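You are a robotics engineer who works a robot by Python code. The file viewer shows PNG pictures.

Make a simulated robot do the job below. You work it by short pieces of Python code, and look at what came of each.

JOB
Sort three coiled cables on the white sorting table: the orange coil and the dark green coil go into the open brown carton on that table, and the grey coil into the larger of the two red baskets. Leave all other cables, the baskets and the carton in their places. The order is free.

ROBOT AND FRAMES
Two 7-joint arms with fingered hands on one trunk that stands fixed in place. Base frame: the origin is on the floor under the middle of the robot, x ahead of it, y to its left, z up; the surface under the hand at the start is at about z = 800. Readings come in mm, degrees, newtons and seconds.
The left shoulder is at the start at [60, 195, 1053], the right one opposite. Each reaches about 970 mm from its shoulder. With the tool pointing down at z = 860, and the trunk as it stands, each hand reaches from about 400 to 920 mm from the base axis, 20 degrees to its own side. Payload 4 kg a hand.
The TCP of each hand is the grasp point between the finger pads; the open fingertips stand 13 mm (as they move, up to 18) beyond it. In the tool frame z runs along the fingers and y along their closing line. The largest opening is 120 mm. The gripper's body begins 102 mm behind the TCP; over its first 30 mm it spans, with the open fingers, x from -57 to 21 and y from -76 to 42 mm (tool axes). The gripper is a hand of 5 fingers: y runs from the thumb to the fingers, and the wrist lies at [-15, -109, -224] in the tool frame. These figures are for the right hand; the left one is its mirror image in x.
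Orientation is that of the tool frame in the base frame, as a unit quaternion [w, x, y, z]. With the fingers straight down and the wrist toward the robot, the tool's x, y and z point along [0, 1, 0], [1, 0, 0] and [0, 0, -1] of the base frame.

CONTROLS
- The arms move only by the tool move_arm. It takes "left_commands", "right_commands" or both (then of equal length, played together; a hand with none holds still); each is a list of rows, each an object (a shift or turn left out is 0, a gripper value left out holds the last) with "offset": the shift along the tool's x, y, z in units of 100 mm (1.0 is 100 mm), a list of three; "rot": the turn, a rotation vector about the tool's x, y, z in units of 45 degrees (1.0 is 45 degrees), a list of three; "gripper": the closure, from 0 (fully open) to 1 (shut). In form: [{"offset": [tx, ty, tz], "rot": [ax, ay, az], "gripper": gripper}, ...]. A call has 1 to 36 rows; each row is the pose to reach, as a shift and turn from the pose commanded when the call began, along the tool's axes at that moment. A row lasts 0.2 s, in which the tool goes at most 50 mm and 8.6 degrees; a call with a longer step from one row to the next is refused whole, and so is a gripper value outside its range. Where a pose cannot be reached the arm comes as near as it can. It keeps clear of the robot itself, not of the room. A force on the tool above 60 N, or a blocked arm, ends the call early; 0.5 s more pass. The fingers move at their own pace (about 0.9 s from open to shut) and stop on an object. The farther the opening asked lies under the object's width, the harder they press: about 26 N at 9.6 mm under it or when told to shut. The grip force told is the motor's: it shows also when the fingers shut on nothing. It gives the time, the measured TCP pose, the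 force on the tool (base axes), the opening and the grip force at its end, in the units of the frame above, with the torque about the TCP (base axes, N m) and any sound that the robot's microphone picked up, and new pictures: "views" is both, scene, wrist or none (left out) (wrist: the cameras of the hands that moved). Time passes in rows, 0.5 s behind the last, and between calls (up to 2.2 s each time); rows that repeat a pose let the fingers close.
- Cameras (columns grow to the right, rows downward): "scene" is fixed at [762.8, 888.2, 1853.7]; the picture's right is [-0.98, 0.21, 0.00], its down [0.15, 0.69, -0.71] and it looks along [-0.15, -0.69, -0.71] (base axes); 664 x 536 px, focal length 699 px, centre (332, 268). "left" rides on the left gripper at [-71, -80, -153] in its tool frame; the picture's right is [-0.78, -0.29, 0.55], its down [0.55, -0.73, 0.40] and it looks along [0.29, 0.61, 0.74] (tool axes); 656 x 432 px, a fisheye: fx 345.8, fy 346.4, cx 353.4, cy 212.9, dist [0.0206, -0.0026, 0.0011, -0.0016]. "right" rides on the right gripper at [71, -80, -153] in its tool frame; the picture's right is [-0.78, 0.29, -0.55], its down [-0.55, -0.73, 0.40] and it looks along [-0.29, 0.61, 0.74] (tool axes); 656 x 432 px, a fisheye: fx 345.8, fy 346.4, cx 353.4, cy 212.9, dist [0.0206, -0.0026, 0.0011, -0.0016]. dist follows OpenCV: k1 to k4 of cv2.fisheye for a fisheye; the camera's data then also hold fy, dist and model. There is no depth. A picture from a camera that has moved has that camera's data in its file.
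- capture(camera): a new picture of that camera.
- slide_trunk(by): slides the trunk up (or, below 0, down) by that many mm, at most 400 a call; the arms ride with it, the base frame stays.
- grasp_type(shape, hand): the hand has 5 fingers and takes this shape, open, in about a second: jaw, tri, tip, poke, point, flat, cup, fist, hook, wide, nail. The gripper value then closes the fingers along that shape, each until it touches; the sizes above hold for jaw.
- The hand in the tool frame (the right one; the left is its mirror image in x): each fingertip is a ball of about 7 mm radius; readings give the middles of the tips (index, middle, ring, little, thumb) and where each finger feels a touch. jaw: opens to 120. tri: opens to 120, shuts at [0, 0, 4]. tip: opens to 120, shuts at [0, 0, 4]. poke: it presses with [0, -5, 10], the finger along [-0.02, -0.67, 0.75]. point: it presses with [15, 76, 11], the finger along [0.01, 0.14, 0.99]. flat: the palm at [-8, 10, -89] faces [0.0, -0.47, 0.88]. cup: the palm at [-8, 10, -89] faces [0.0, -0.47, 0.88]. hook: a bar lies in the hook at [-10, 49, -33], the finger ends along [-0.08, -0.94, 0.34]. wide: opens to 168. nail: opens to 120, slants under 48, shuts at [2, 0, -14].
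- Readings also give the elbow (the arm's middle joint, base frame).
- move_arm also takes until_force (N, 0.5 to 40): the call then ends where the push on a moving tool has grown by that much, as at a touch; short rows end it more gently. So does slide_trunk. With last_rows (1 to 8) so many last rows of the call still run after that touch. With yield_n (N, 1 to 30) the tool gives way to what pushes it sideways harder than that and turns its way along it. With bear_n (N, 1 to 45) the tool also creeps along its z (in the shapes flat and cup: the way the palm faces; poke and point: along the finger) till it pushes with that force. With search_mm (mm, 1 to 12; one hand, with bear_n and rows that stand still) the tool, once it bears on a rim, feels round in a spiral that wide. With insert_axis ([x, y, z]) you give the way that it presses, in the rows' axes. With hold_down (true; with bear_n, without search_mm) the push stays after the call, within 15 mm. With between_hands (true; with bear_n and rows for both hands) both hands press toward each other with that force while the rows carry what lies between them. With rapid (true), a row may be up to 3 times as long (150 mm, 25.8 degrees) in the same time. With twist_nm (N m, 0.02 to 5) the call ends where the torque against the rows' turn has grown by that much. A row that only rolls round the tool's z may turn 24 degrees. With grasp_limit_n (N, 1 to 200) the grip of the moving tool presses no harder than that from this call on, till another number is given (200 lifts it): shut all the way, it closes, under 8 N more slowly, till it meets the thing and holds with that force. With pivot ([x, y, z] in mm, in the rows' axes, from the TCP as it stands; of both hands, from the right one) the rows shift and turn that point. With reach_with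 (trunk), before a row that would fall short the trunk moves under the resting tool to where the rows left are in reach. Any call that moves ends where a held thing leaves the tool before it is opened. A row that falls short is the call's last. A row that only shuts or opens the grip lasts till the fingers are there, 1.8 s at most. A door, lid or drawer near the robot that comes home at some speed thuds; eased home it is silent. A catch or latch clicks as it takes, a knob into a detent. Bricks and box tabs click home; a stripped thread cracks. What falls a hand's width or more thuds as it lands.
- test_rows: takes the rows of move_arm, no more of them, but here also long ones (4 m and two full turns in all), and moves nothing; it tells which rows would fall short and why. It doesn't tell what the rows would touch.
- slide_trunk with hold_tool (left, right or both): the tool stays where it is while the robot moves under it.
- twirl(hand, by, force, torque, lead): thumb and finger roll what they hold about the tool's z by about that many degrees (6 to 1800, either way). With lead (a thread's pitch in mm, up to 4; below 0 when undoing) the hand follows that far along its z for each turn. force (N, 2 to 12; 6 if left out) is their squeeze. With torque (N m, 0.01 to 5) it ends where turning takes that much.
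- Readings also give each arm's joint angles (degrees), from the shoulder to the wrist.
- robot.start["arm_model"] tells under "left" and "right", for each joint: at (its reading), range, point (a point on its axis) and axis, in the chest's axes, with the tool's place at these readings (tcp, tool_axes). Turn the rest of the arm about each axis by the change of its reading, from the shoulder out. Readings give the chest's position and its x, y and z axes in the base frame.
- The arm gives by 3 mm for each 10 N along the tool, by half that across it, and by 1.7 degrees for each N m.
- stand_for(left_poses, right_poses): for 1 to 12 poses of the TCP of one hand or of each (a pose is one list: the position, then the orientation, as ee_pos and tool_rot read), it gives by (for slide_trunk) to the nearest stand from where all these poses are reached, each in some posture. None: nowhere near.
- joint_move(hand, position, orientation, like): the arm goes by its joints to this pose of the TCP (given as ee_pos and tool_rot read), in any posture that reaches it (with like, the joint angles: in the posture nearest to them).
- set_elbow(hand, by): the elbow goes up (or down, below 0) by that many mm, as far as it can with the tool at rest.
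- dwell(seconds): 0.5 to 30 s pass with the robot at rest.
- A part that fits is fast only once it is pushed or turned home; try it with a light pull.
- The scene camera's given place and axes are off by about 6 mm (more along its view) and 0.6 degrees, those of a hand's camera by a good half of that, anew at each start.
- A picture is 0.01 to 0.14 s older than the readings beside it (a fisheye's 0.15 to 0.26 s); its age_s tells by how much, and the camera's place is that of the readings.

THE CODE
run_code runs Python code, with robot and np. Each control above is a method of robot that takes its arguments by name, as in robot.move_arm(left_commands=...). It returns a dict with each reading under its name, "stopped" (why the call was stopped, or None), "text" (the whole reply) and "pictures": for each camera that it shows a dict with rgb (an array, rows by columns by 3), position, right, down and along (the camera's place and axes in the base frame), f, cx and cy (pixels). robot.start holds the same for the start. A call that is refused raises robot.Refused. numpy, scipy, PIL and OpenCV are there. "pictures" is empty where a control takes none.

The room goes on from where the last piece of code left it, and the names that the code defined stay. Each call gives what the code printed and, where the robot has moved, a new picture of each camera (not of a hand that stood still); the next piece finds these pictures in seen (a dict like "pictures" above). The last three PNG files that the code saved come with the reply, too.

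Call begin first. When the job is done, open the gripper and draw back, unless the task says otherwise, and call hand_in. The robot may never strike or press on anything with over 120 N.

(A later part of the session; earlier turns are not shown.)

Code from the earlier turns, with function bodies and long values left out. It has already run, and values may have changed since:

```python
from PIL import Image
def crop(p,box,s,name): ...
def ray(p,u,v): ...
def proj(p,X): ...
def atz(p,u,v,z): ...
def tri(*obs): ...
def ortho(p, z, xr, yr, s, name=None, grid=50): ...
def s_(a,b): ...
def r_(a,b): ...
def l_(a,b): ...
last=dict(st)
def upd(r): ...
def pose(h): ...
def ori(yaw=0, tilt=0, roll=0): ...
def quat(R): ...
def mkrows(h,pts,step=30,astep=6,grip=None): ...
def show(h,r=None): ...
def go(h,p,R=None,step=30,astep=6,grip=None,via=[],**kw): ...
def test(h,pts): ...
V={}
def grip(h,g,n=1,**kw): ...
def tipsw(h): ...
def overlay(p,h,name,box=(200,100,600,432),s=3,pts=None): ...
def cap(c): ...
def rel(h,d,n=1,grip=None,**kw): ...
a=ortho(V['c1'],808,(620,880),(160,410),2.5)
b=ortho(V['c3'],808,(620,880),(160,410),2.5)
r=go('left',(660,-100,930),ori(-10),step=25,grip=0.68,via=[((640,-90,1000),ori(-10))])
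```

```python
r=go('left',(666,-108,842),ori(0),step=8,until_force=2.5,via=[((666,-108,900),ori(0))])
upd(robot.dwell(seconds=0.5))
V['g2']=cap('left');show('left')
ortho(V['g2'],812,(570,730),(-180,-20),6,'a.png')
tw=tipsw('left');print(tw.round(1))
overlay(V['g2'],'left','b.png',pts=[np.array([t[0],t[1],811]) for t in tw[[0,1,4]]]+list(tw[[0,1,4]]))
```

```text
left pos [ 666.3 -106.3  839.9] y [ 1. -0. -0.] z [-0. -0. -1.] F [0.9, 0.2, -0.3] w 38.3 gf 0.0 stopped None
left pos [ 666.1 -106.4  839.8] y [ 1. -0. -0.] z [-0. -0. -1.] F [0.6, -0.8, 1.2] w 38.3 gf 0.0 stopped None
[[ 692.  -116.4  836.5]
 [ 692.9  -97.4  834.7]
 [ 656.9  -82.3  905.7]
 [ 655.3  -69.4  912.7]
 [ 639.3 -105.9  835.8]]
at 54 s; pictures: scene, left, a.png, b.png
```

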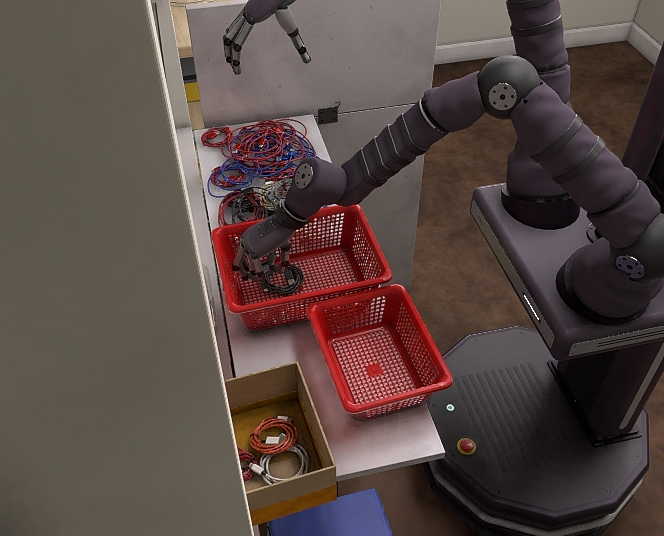

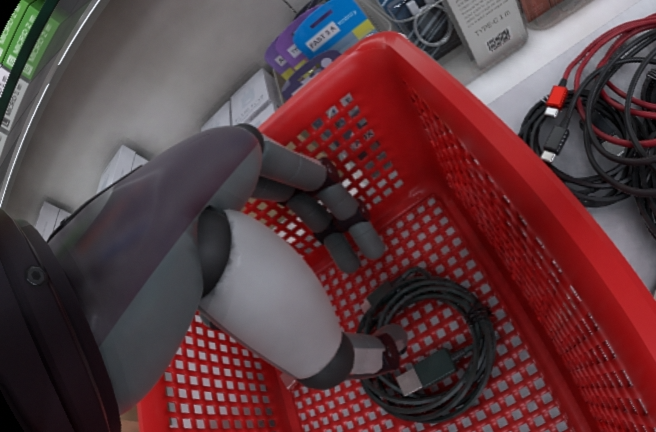

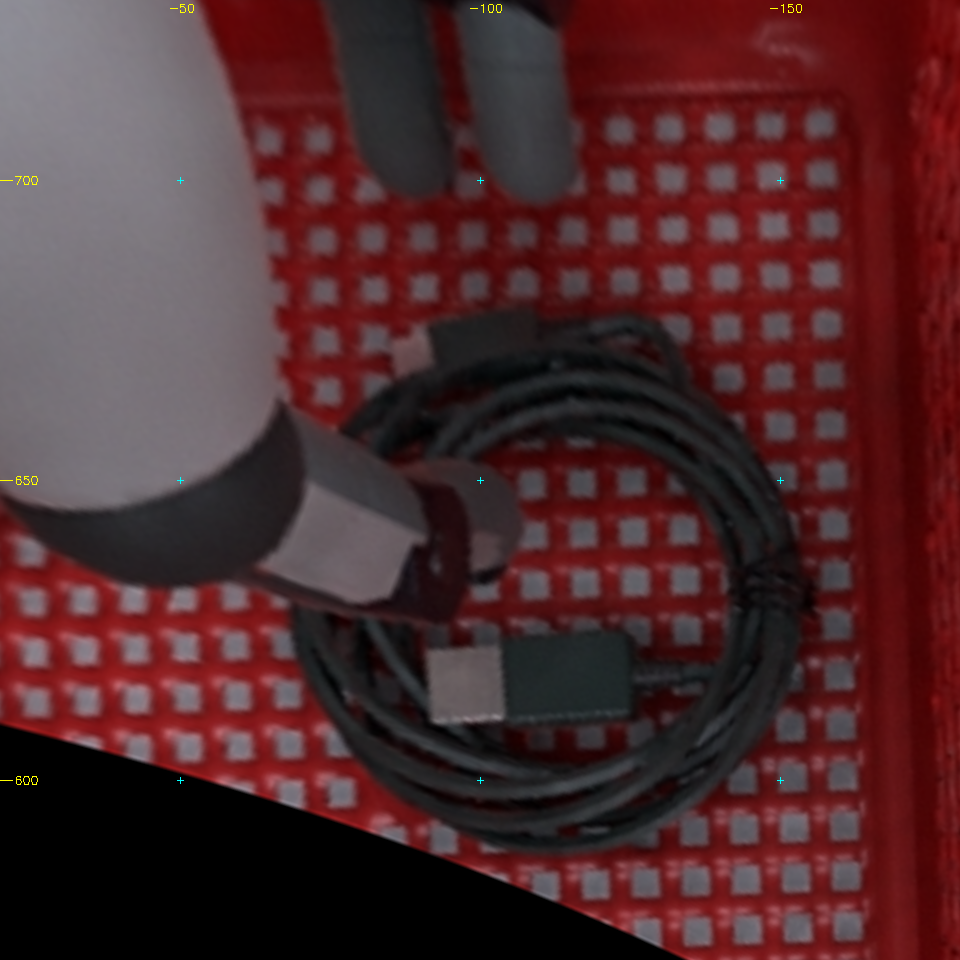

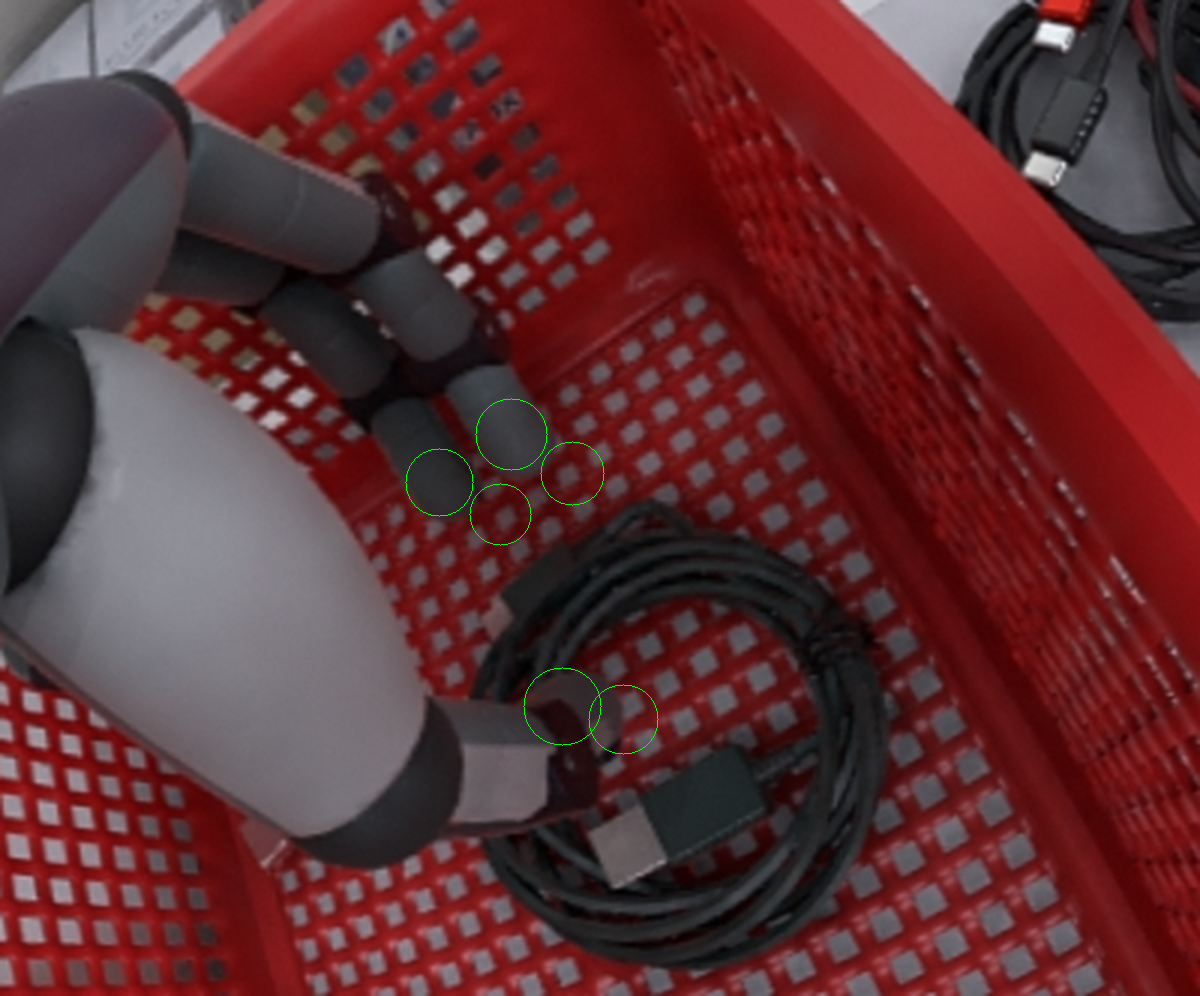

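```python
r=go('left',(668,-109,811),ori(0),step=3,until_force=2.5,via=[((668,-109,832),ori(0))])
p,_=pose('left')
if p[2]<820:
    rel('left',(0,0,0.7))
    r=grip('left',1.0,n=2,grasp_limit_n=14)
V['g3']=cap('left')
crop(V['g3'],(200,100,600,432),3,'b.png')
```

```text
left pos [ 667.8 -109.   815.3] y [ 1. -0.  0.] z [ 0. -0. -1.] F [-0.5, -0.1, 0.4] w 38.5 gf 0.0 stopped stopped in row 10 (left hand): the force on the tool changed by as much as was asked; the commanded pose now lies on the row's line, as far along as the tool got
  left_touch [None, None, None, None, [-3.8, -32.0, 13.1]]
left pos [ 668.1 -110.7  816.2] y [ 1.   -0.    0.01] z [ 0.01 -0.   -1.  ] F [-0.5, 0.0, 0.8] w 38.6 gf 0.1 stopped None
  left_touch [None, None, None, None, [-4.2, -29.7, 12.9]]
left pos [ 668.5 -109.2  814.7] y [ 1.   -0.    0.01] z [ 0.01 -0.   -1.  ] F [-0.2, 0.5, -0.1] w 12.3 gf 14.0 stopped None
  left_touch [[-8.4, 0.6, 5.2], [7.9, 8.8, 4.1], None, None, [-0.3, -12.3, 5.1]]
  tips [[-8.9, 5.4, 6.0], [8.5, 14.1, 4.0], [24.0, -9.5, -65.9], [36.9, -11.2, -72.9], [0.4, -19.4, 4.1]]
at 59 s; pictures: scene, left, b.png
```

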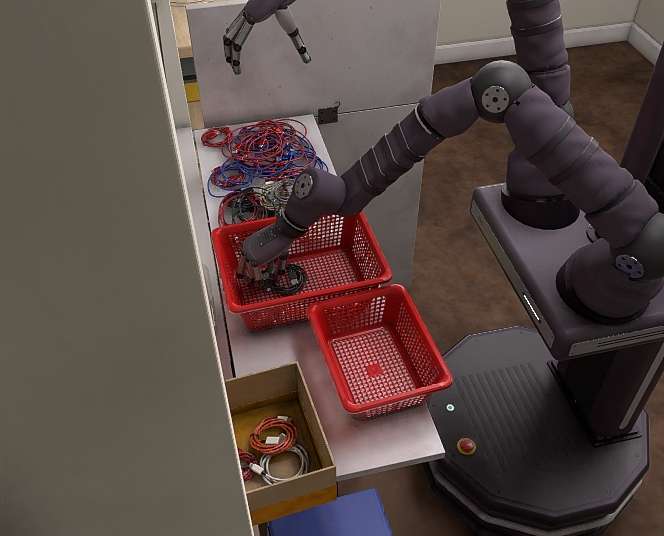

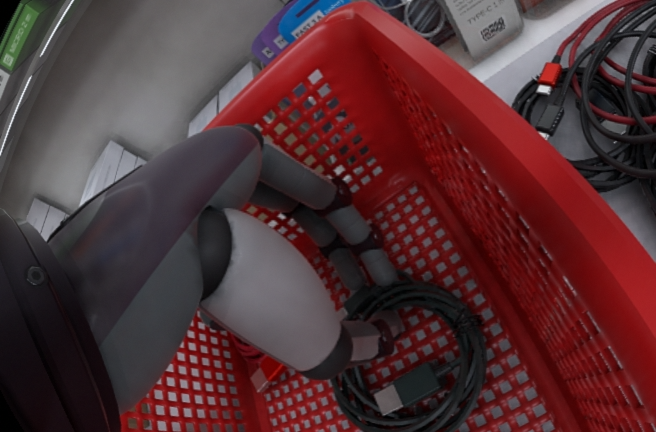

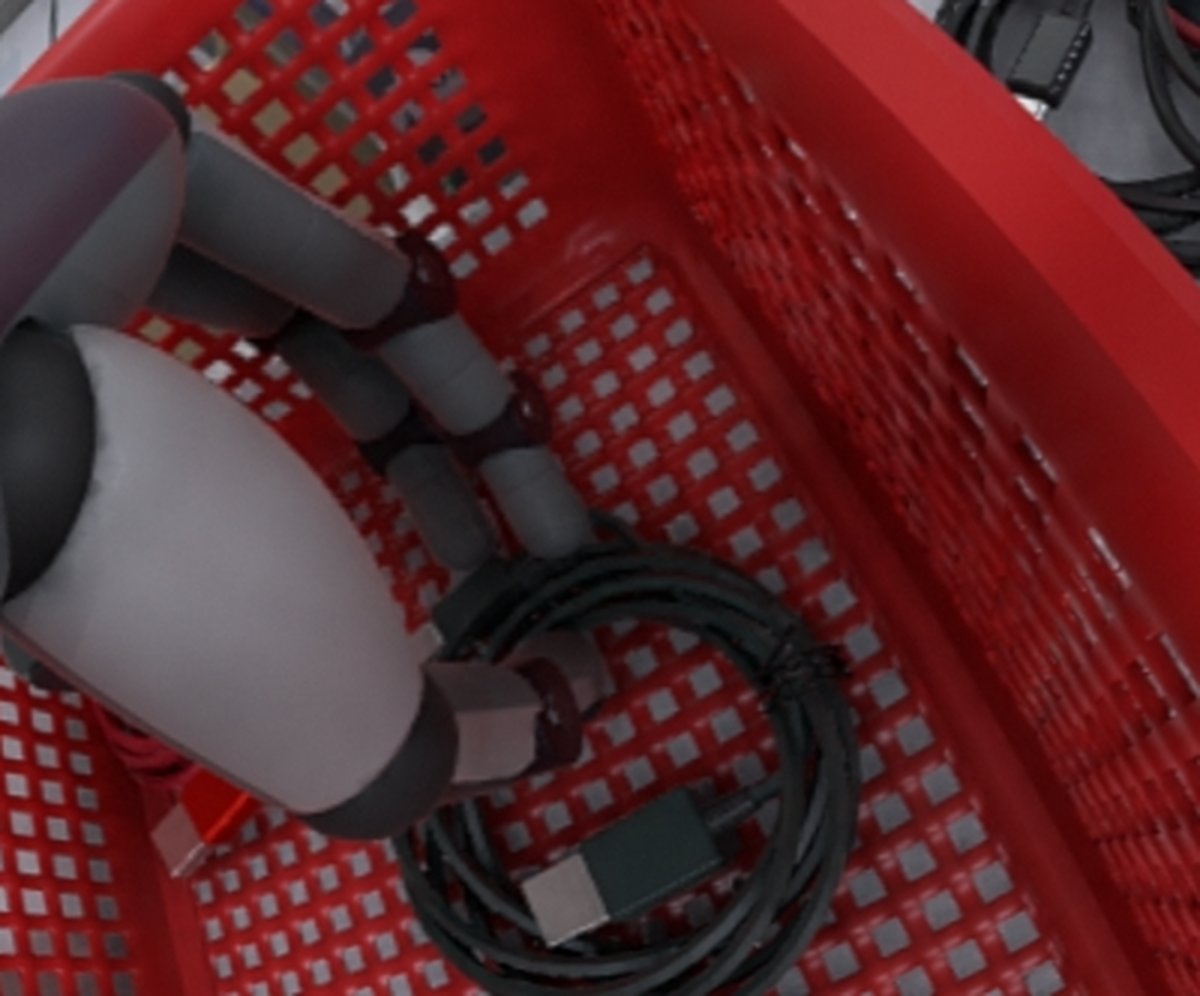

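```python
rel('left',(0,0,25),n=6)
a=cap('left')
for i in range(2):
    r=upd(robot.dwell(seconds=5)); show('left',r); print(last['left_fingertips'])
b=cap('left')
box=(280,200,540,432)
Image.fromarray(np.hstack([np.array(Image.fromarray(p['rgb']).crop(box).resize((650,580),Image.LANCZOS)) for p in (a,b)])).save('b.png')
```

```text
left pos [ 668.6 -109.   842.2] y [ 1.   -0.    0.01] z [ 0.01 -0.   -1.  ] F [-0.6, 0.0, -1.0] w 10.9 gf 9.9 stopped None
  left_touch [[-8.3, 2.0, 4.7], [8.5, 9.1, 4.2], None, None, [-0.3, -11.1, 4.3]]
left pos [ 668.8 -109.   842.3] y [ 1.   -0.    0.01] z [ 0.01 -0.   -1.  ] F [-0.2, 0.0, 0.1] w 10.9 gf 10.1 stopped None
  left_touch [[-7.7, 1.7, 5.5], [7.8, 9.1, 4.5], None, None, [-1.7, -11.8, 6.0]]
[[-9.0, 7.2, 5.2], [8.5, 14.1, 4.0], [24.5, -6.8, -78.2], [38.4, -7.6, -84.2], [0.1, -16.0, 3.7]]
left pos [ 668.8 -109.   842.3] y [ 1.   -0.    0.01] z [ 0.01 -0.   -1.  ] F [0.3, 0.4, -0.7] w 10.9 gf 9.6 stopped None
  left_touch [[-8.5, 1.8, 4.9], [7.9, 9.2, 3.6], None, None, [-1.3, -10.7, 6.1]]
[[-9.0, 7.2, 5.2], [8.5, 14.1, 4.0], [24.5, -6.8, -78.2], [38.4, -7.6, -84.2], [0.1, -16.0, 3.7]]
at 70 s; pictures: scene, left, b.png
```

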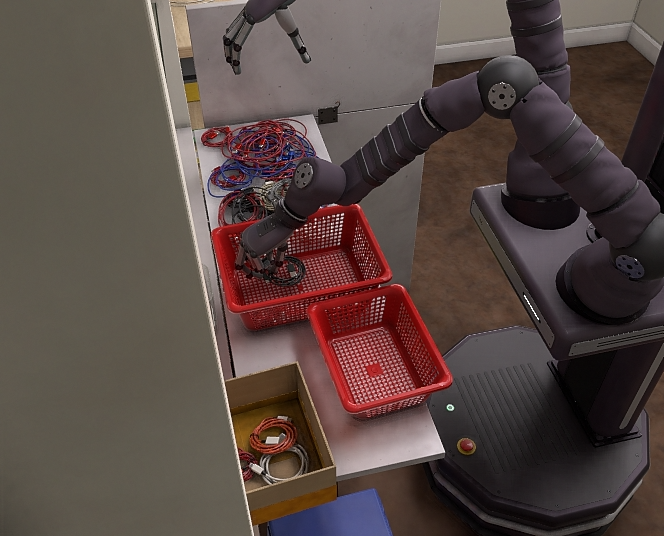

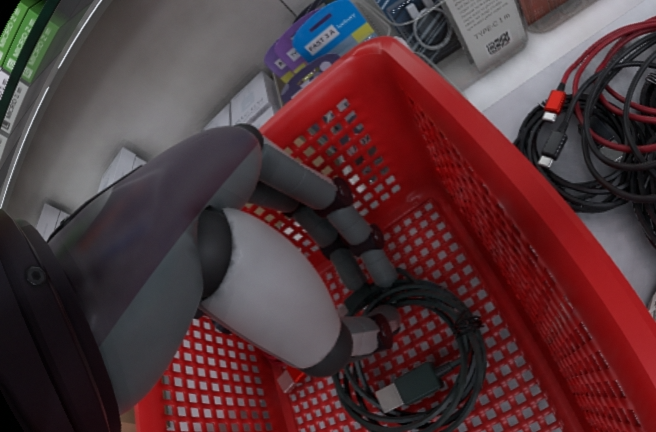

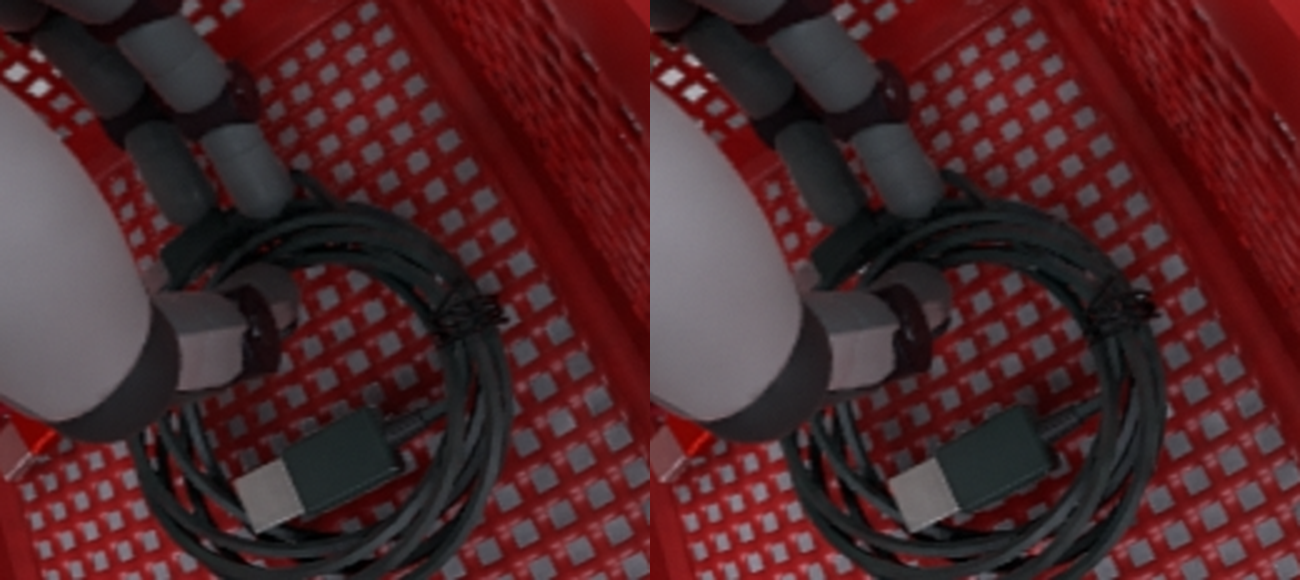

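```python
r=go('left',(675,-100,950),ori(0),step=12)
if not r['stopped']:
    r=go('left',(750,300,950),ori(0),step=16,via=[((700,-60,950),ori(0))])
upd(robot.dwell(seconds=0.5))
V['g4']=cap('left')
ortho(V['g4'],900,(620,900),(150,420),3,'a.png')
```

```text
left pos [ 674.5 -100.6  950.4] y [1.   0.01 0.  ] z [-0.  0. -1.] F [0.9, -0.9, -0.2] w 10.9 gf 9.8 stopped None
  left_touch [[-7.8, 2.8, 5.5], [7.8, 9.3, 4.3], None, None, [-0.9, -10.8, 5.8]]
left pos [751.  301.8 945.7] y [ 1. -0. -0.] z [-0.   -0.01 -1.  ] F [-0.2, 1.2, 0.7] w 11.4 gf 9.6 stopped None
  left_touch [[-7.0, 3.0, 4.7], [8.4, 8.6, 3.8], None, None, [0.4, -11.5, 5.7]]
at 79 s; pictures: scene, left, a.png
```

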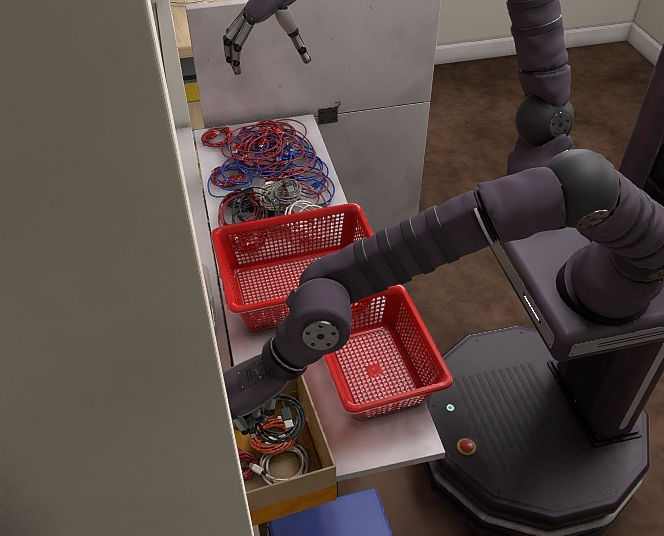

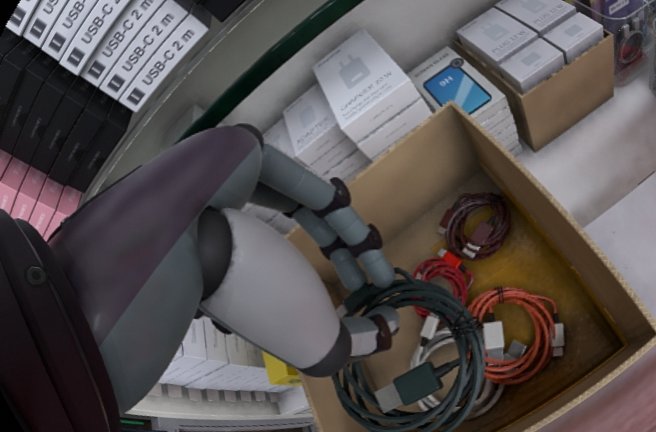

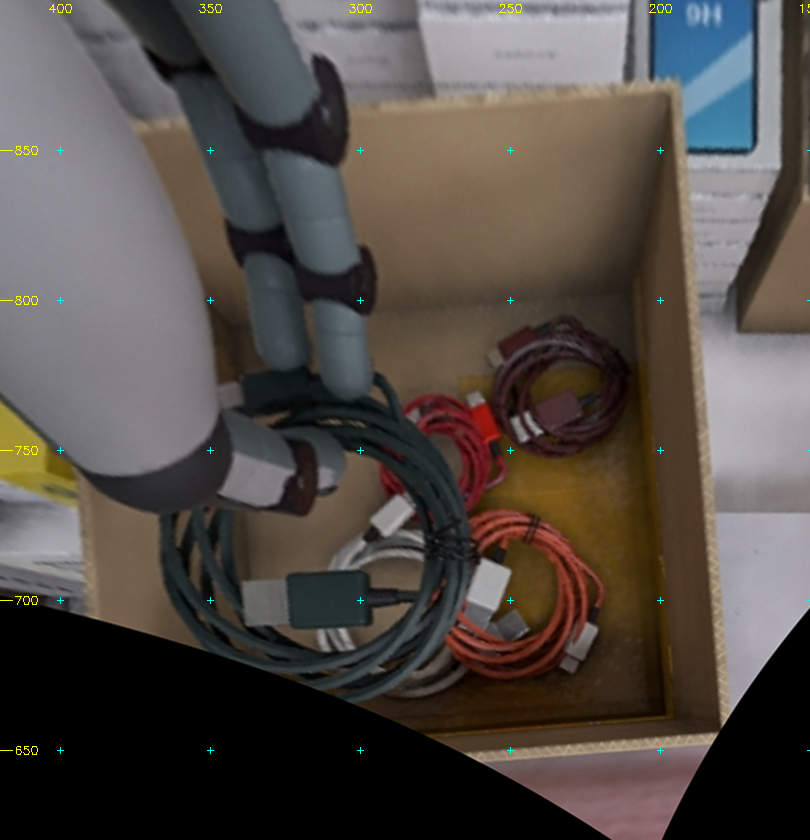

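```python
r=go('left',(782,310,865),ori(0),step=8,until_force=3,via=[((758,304,910),ori(0))])
if not r['stopped']:
    r=go('left',(782,310,828),ori(0),step=2.5,until_force=1.5)
V['g5']=cap('left')
crop(V['g5'],(260,130,656,432),3,'b.png')
```

```text
left pos [781.8 310.5 865.5] y [1.   0.   0.01] z [ 0.01  0.   -1.  ] F [0.1, 0.5, 0.0] w 11.4 gf 9.9 stopped None
  left_touch [[-7.7, 1.6, 5.2], [7.9, 8.7, 3.8], None, None, [0.2, -10.9, 6.0]]
left pos [781.3 308.4 831.7] y [ 1.   -0.01 -0.  ] z [-0. -0. -1.] F [0.9, 0.6, -0.6] w 10.8 gf 10.8 stopped stopped in row 16 (left hand): the force on the tool changed by as much as was asked; the commanded pose now lies on the row's line, as far along as the tool got
  left_touch [[-7.9, 3.0, 6.3], [6.0, 11.0, 11.2], None, None, [-1.3, -9.0, 5.1]]
at 87 s; pictures: scene, left, b.png
```

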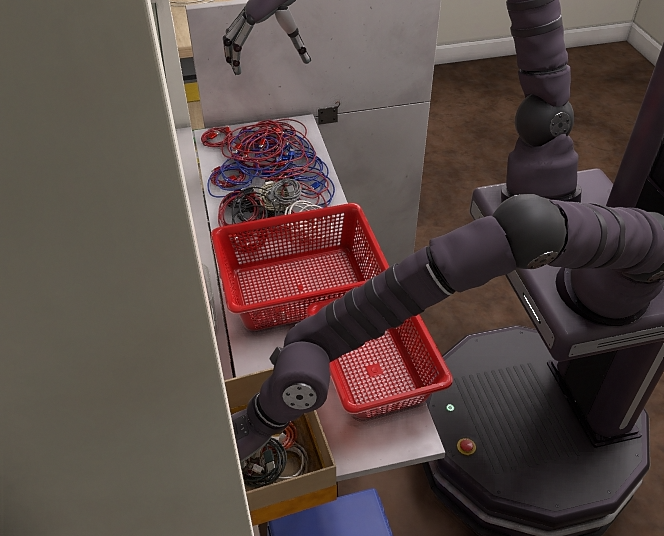

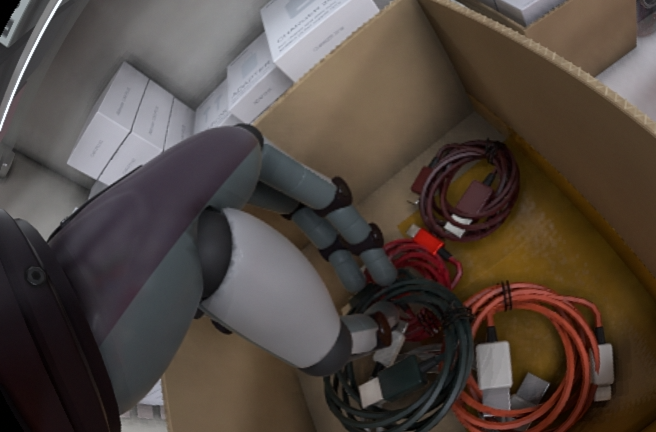

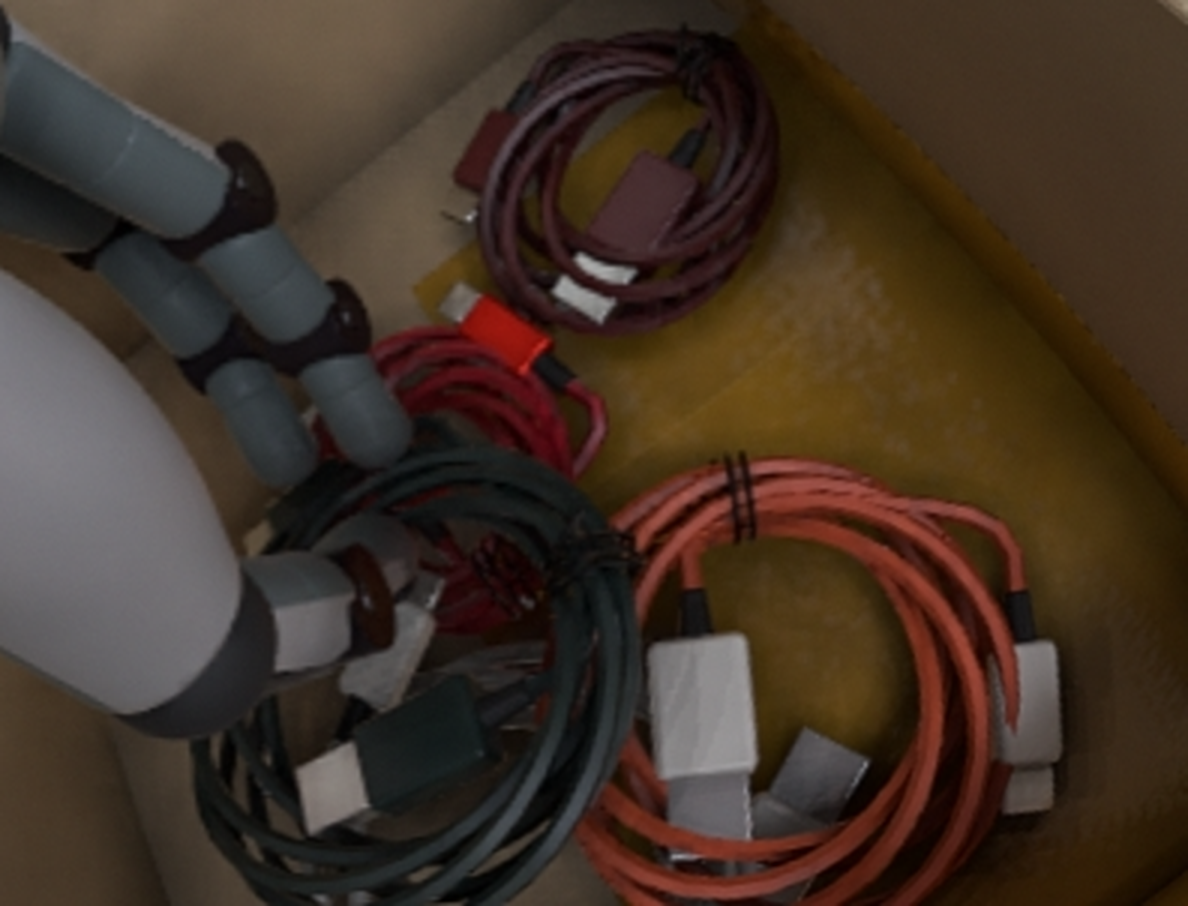

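```python
rel('left',(0,0,2))
grip('left',0.75,n=2)
r=rel('left',(0,0,35),n=8)
V['g6']=cap('left')
crop(V['g6'],(260,130,656,432),2.5,'b.png')
```

```text
left pos [782.4 308.3 835.6] y [ 1.   -0.01  0.  ] z [ 0.  0. -1.] F [-0.2, 0.3, -0.2] w 11.7 gf 9.2 stopped None
  left_touch [[-7.6, 2.5, 6.9], [5.7, 10.4, 11.7], None, None, [0.4, -8.5, 3.6]]
left pos [782.7 308.7 836.1] y [ 1.   -0.01  0.  ] z [ 0.  0. -1.] F [0.5, 0.3, 0.3] w 30.3 gf 0.1 stopped None
  tips [[-9.0, 21.9, 5.5], [9.0, 21.9, 3.2], [24.1, -10.2, -65.5], [37.3, -12.0, -73.7], [0.6, -22.9, 3.4]]
left pos [783.3 309.3 870.8] y [ 1.   -0.01  0.  ] z [ 0.  0. -1.] F [0.0, 0.2, -0.5] w 30.3 gf 0.2 stopped None
at 92 s; pictures: scene, left, b.png
```

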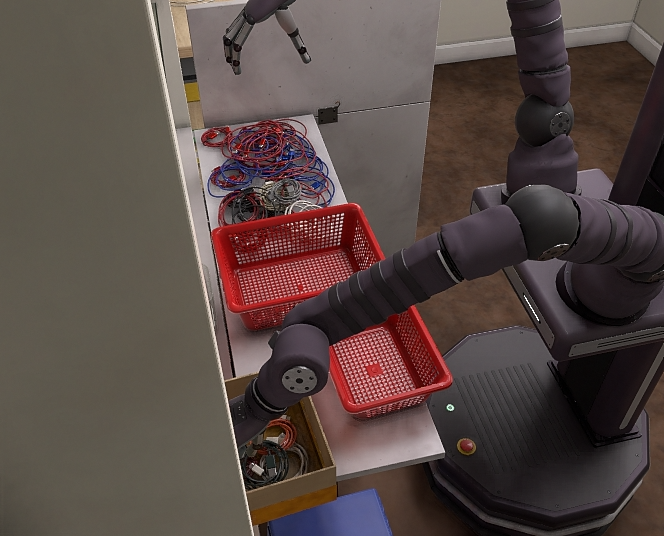

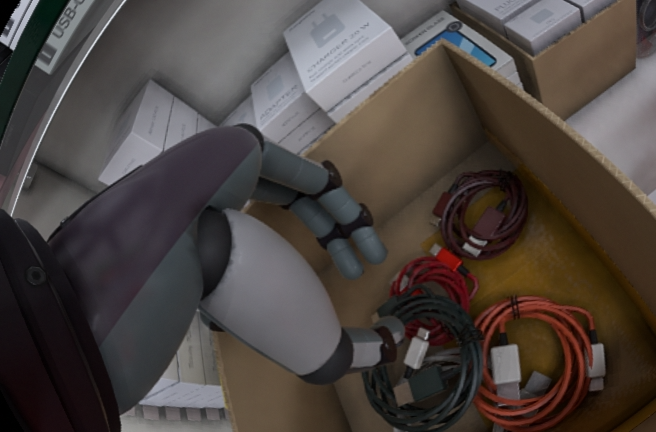

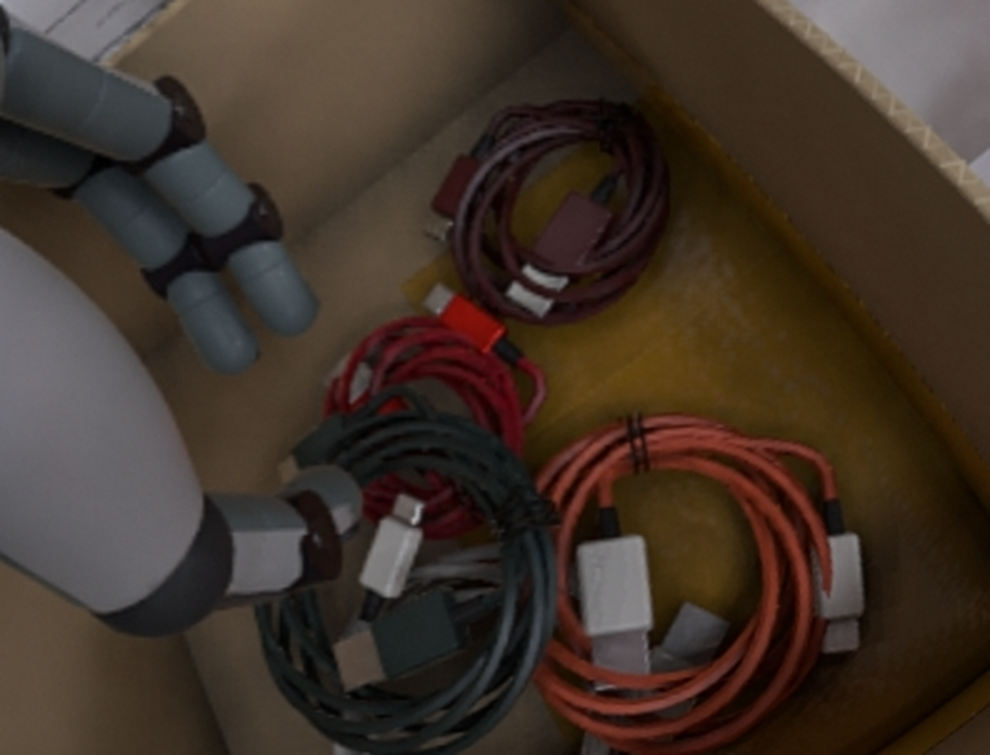

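```python
r=go('left',(620,270,1020),ori(0),step=18,via=[((755,303,905),ori(0)),((740,298,960),ori(0))])
V['c4']=cap('left')
ortho(V['c4'],815,(620,880),(160,410),3,'c.png')
r=go('left',(480,230,1150),ori(0),step=30)
upd(robot.grasp_type(shape='tri',hand='right'))
r=go('right',(600,-380,990),ori(0),step=25,grip=0.7)
upd(robot.dwell(seconds=0.5))
V['r1']=cap('right')
ortho(V['r1'],845,(490,700),(-450,-230),5,'a.png')
```

```text
left pos [ 618.6  269.  1019. ] y [ 1.    0.01 -0.  ] z [-0.  0. -1.] F [-0.3, 0.8, 0.1] w 30.3 gf 0.0 stopped None
left pos [ 481.5  229.6 1151.7] y [ 1. -0.  0.] z [ 0. -0. -1.] F [0.2, 0.3, 0.4] w 30.3 gf 0.1 stopped None
right pos [ 599.9 -380.8  990.3] y [ 1.  0. -0.] z [-0.  0. -1.] F [-0.6, -0.4, -0.3] w 35.7 gf 0.0 stopped None
at 101 s; pictures: scene, right, left, c.png, a.png
```

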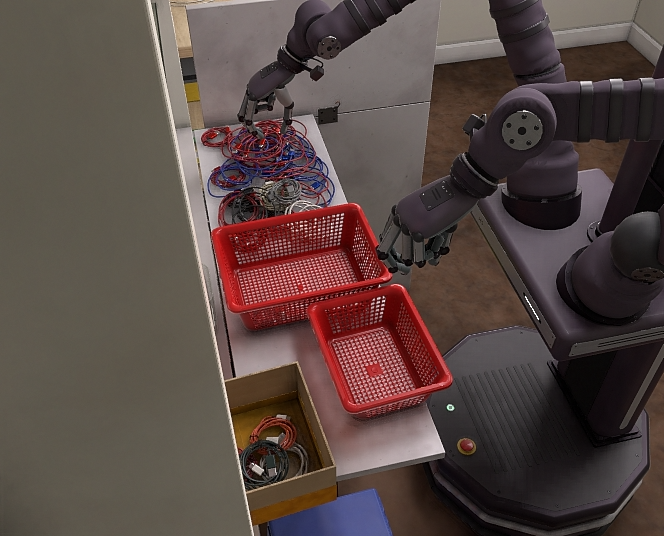

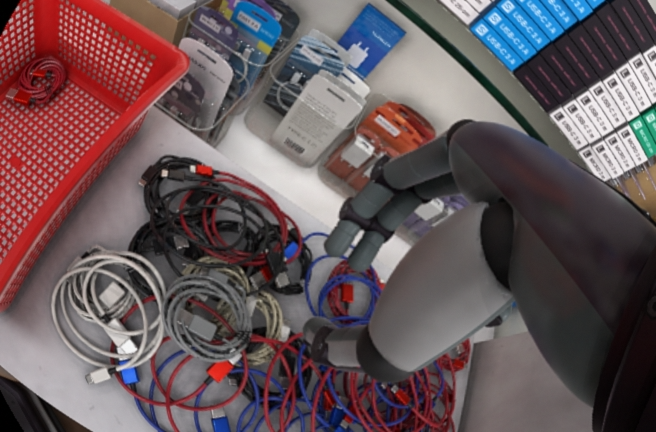

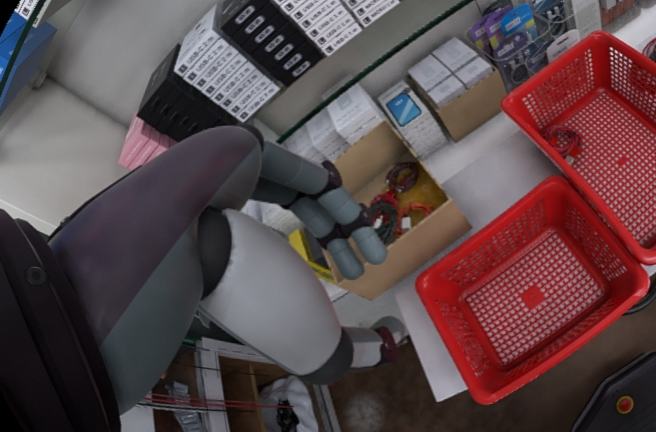

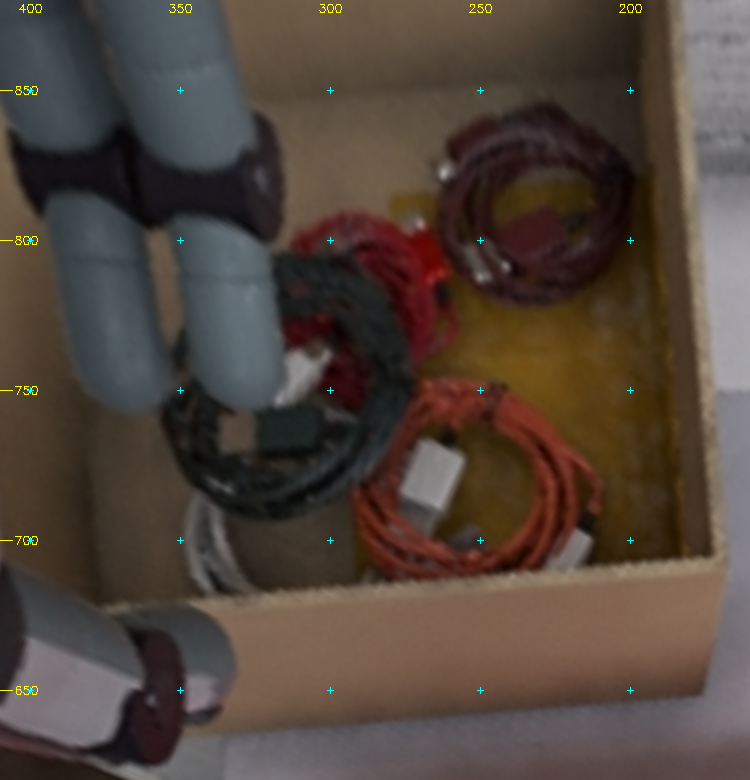

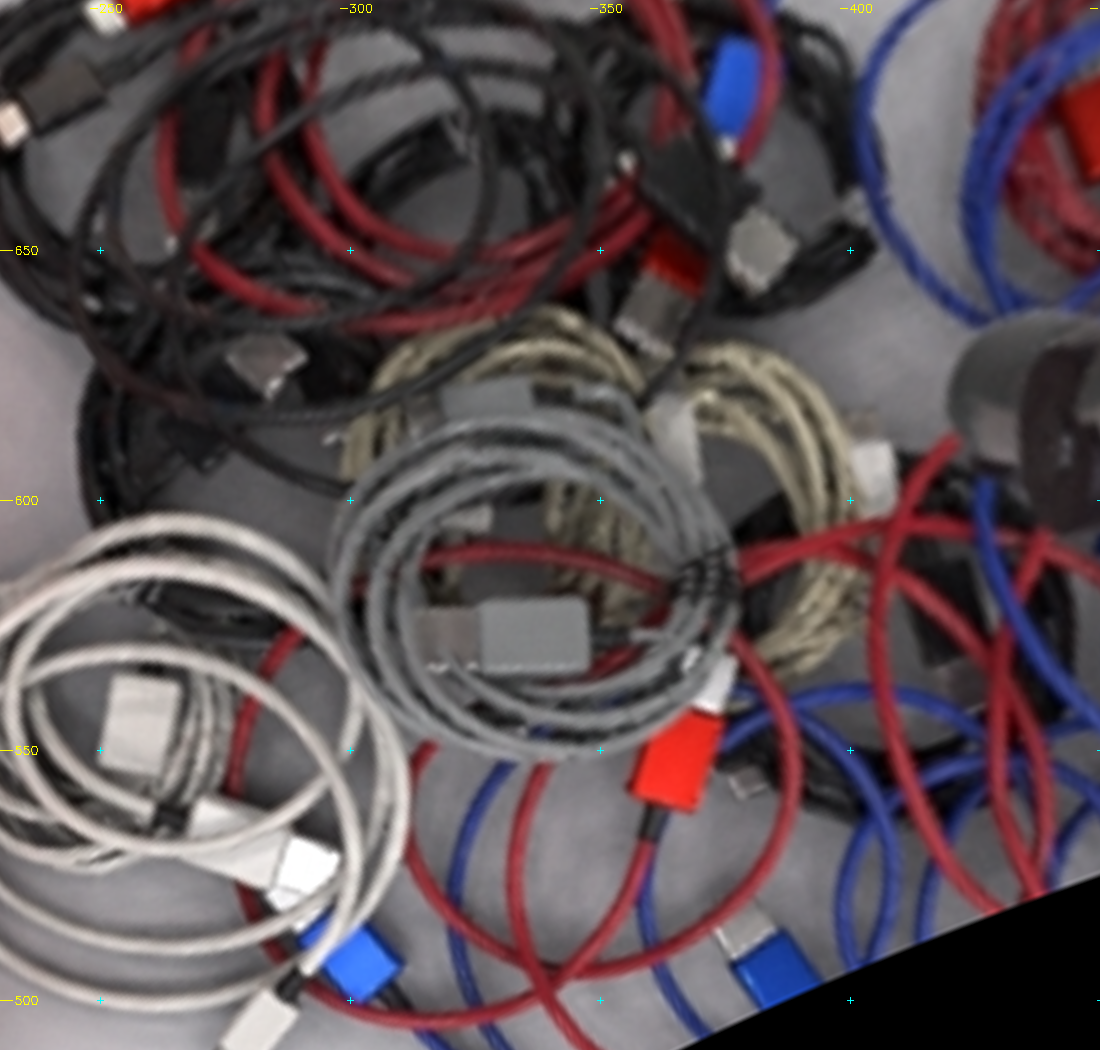

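```python
for k,p,yaw in (('r2',(625,-375,920),0),('r3',(570,-400,925),45),('r4',(610,-315,930),-25)):
    go('right',p,ori(yaw),step=20)
    upd(robot.dwell(seconds=0.5))
    V[k]=cap('right')
def around(p,X,half=80,s=4):
    u,v=proj(p,X);box=(int(u-half),int(v-half),int(u+half),int(v+half))
    return np.array(Image.fromarray(p['rgb']).crop(box).resize((2*half*s,2*half*s),Image.LANCZOS)),box
ims=[];B={}
for k in ('r1','r2','r3','r4'):
    im,B[k]=around(V[k],np.array([585,-337,845.]));ims.append(im)
print(B)
Image.fromarray(np.vstack([np.hstack(ims[:2]),np.hstack(ims[2:])])).save('a.png')
Image.fromarray(np.vstack([np.hstack([ortho(V[k],845,(520,650),(-405,-275),4.5) for k in kk]) for kk in (('r1','r2'),('r3','r4'))])).save('b.png')
```

```text
right pos [ 626.1 -373.5  921.5] y [1. 0. 0.] z [ 0. -0. -1.] F [-0.5, 0.0, 0.1] w 35.7 gf 0.1 stopped None
right pos [ 568.4 -402.1  923.1] y [0.71 0.7  0.  ] z [ 0.  0. -1.] F [-0.4, -0.4, 0.4] w 35.7 gf 0.1 stopped None
right pos [ 610.5 -313.2  931.3] y [ 0.91 -0.43 -0.  ] z [-0.  0. -1.] F [-0.5, 0.8, 0.0] w 35.7 gf 0.1 stopped None
{'r1': (128, 235, 288, 395), 'r2': (137, 259, 297, 419), 'r3': (195, 145, 355, 305), 'r4': (233, 268, 393, 428)}
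at 109 s; pictures: scene, right, a.png, b.png
```

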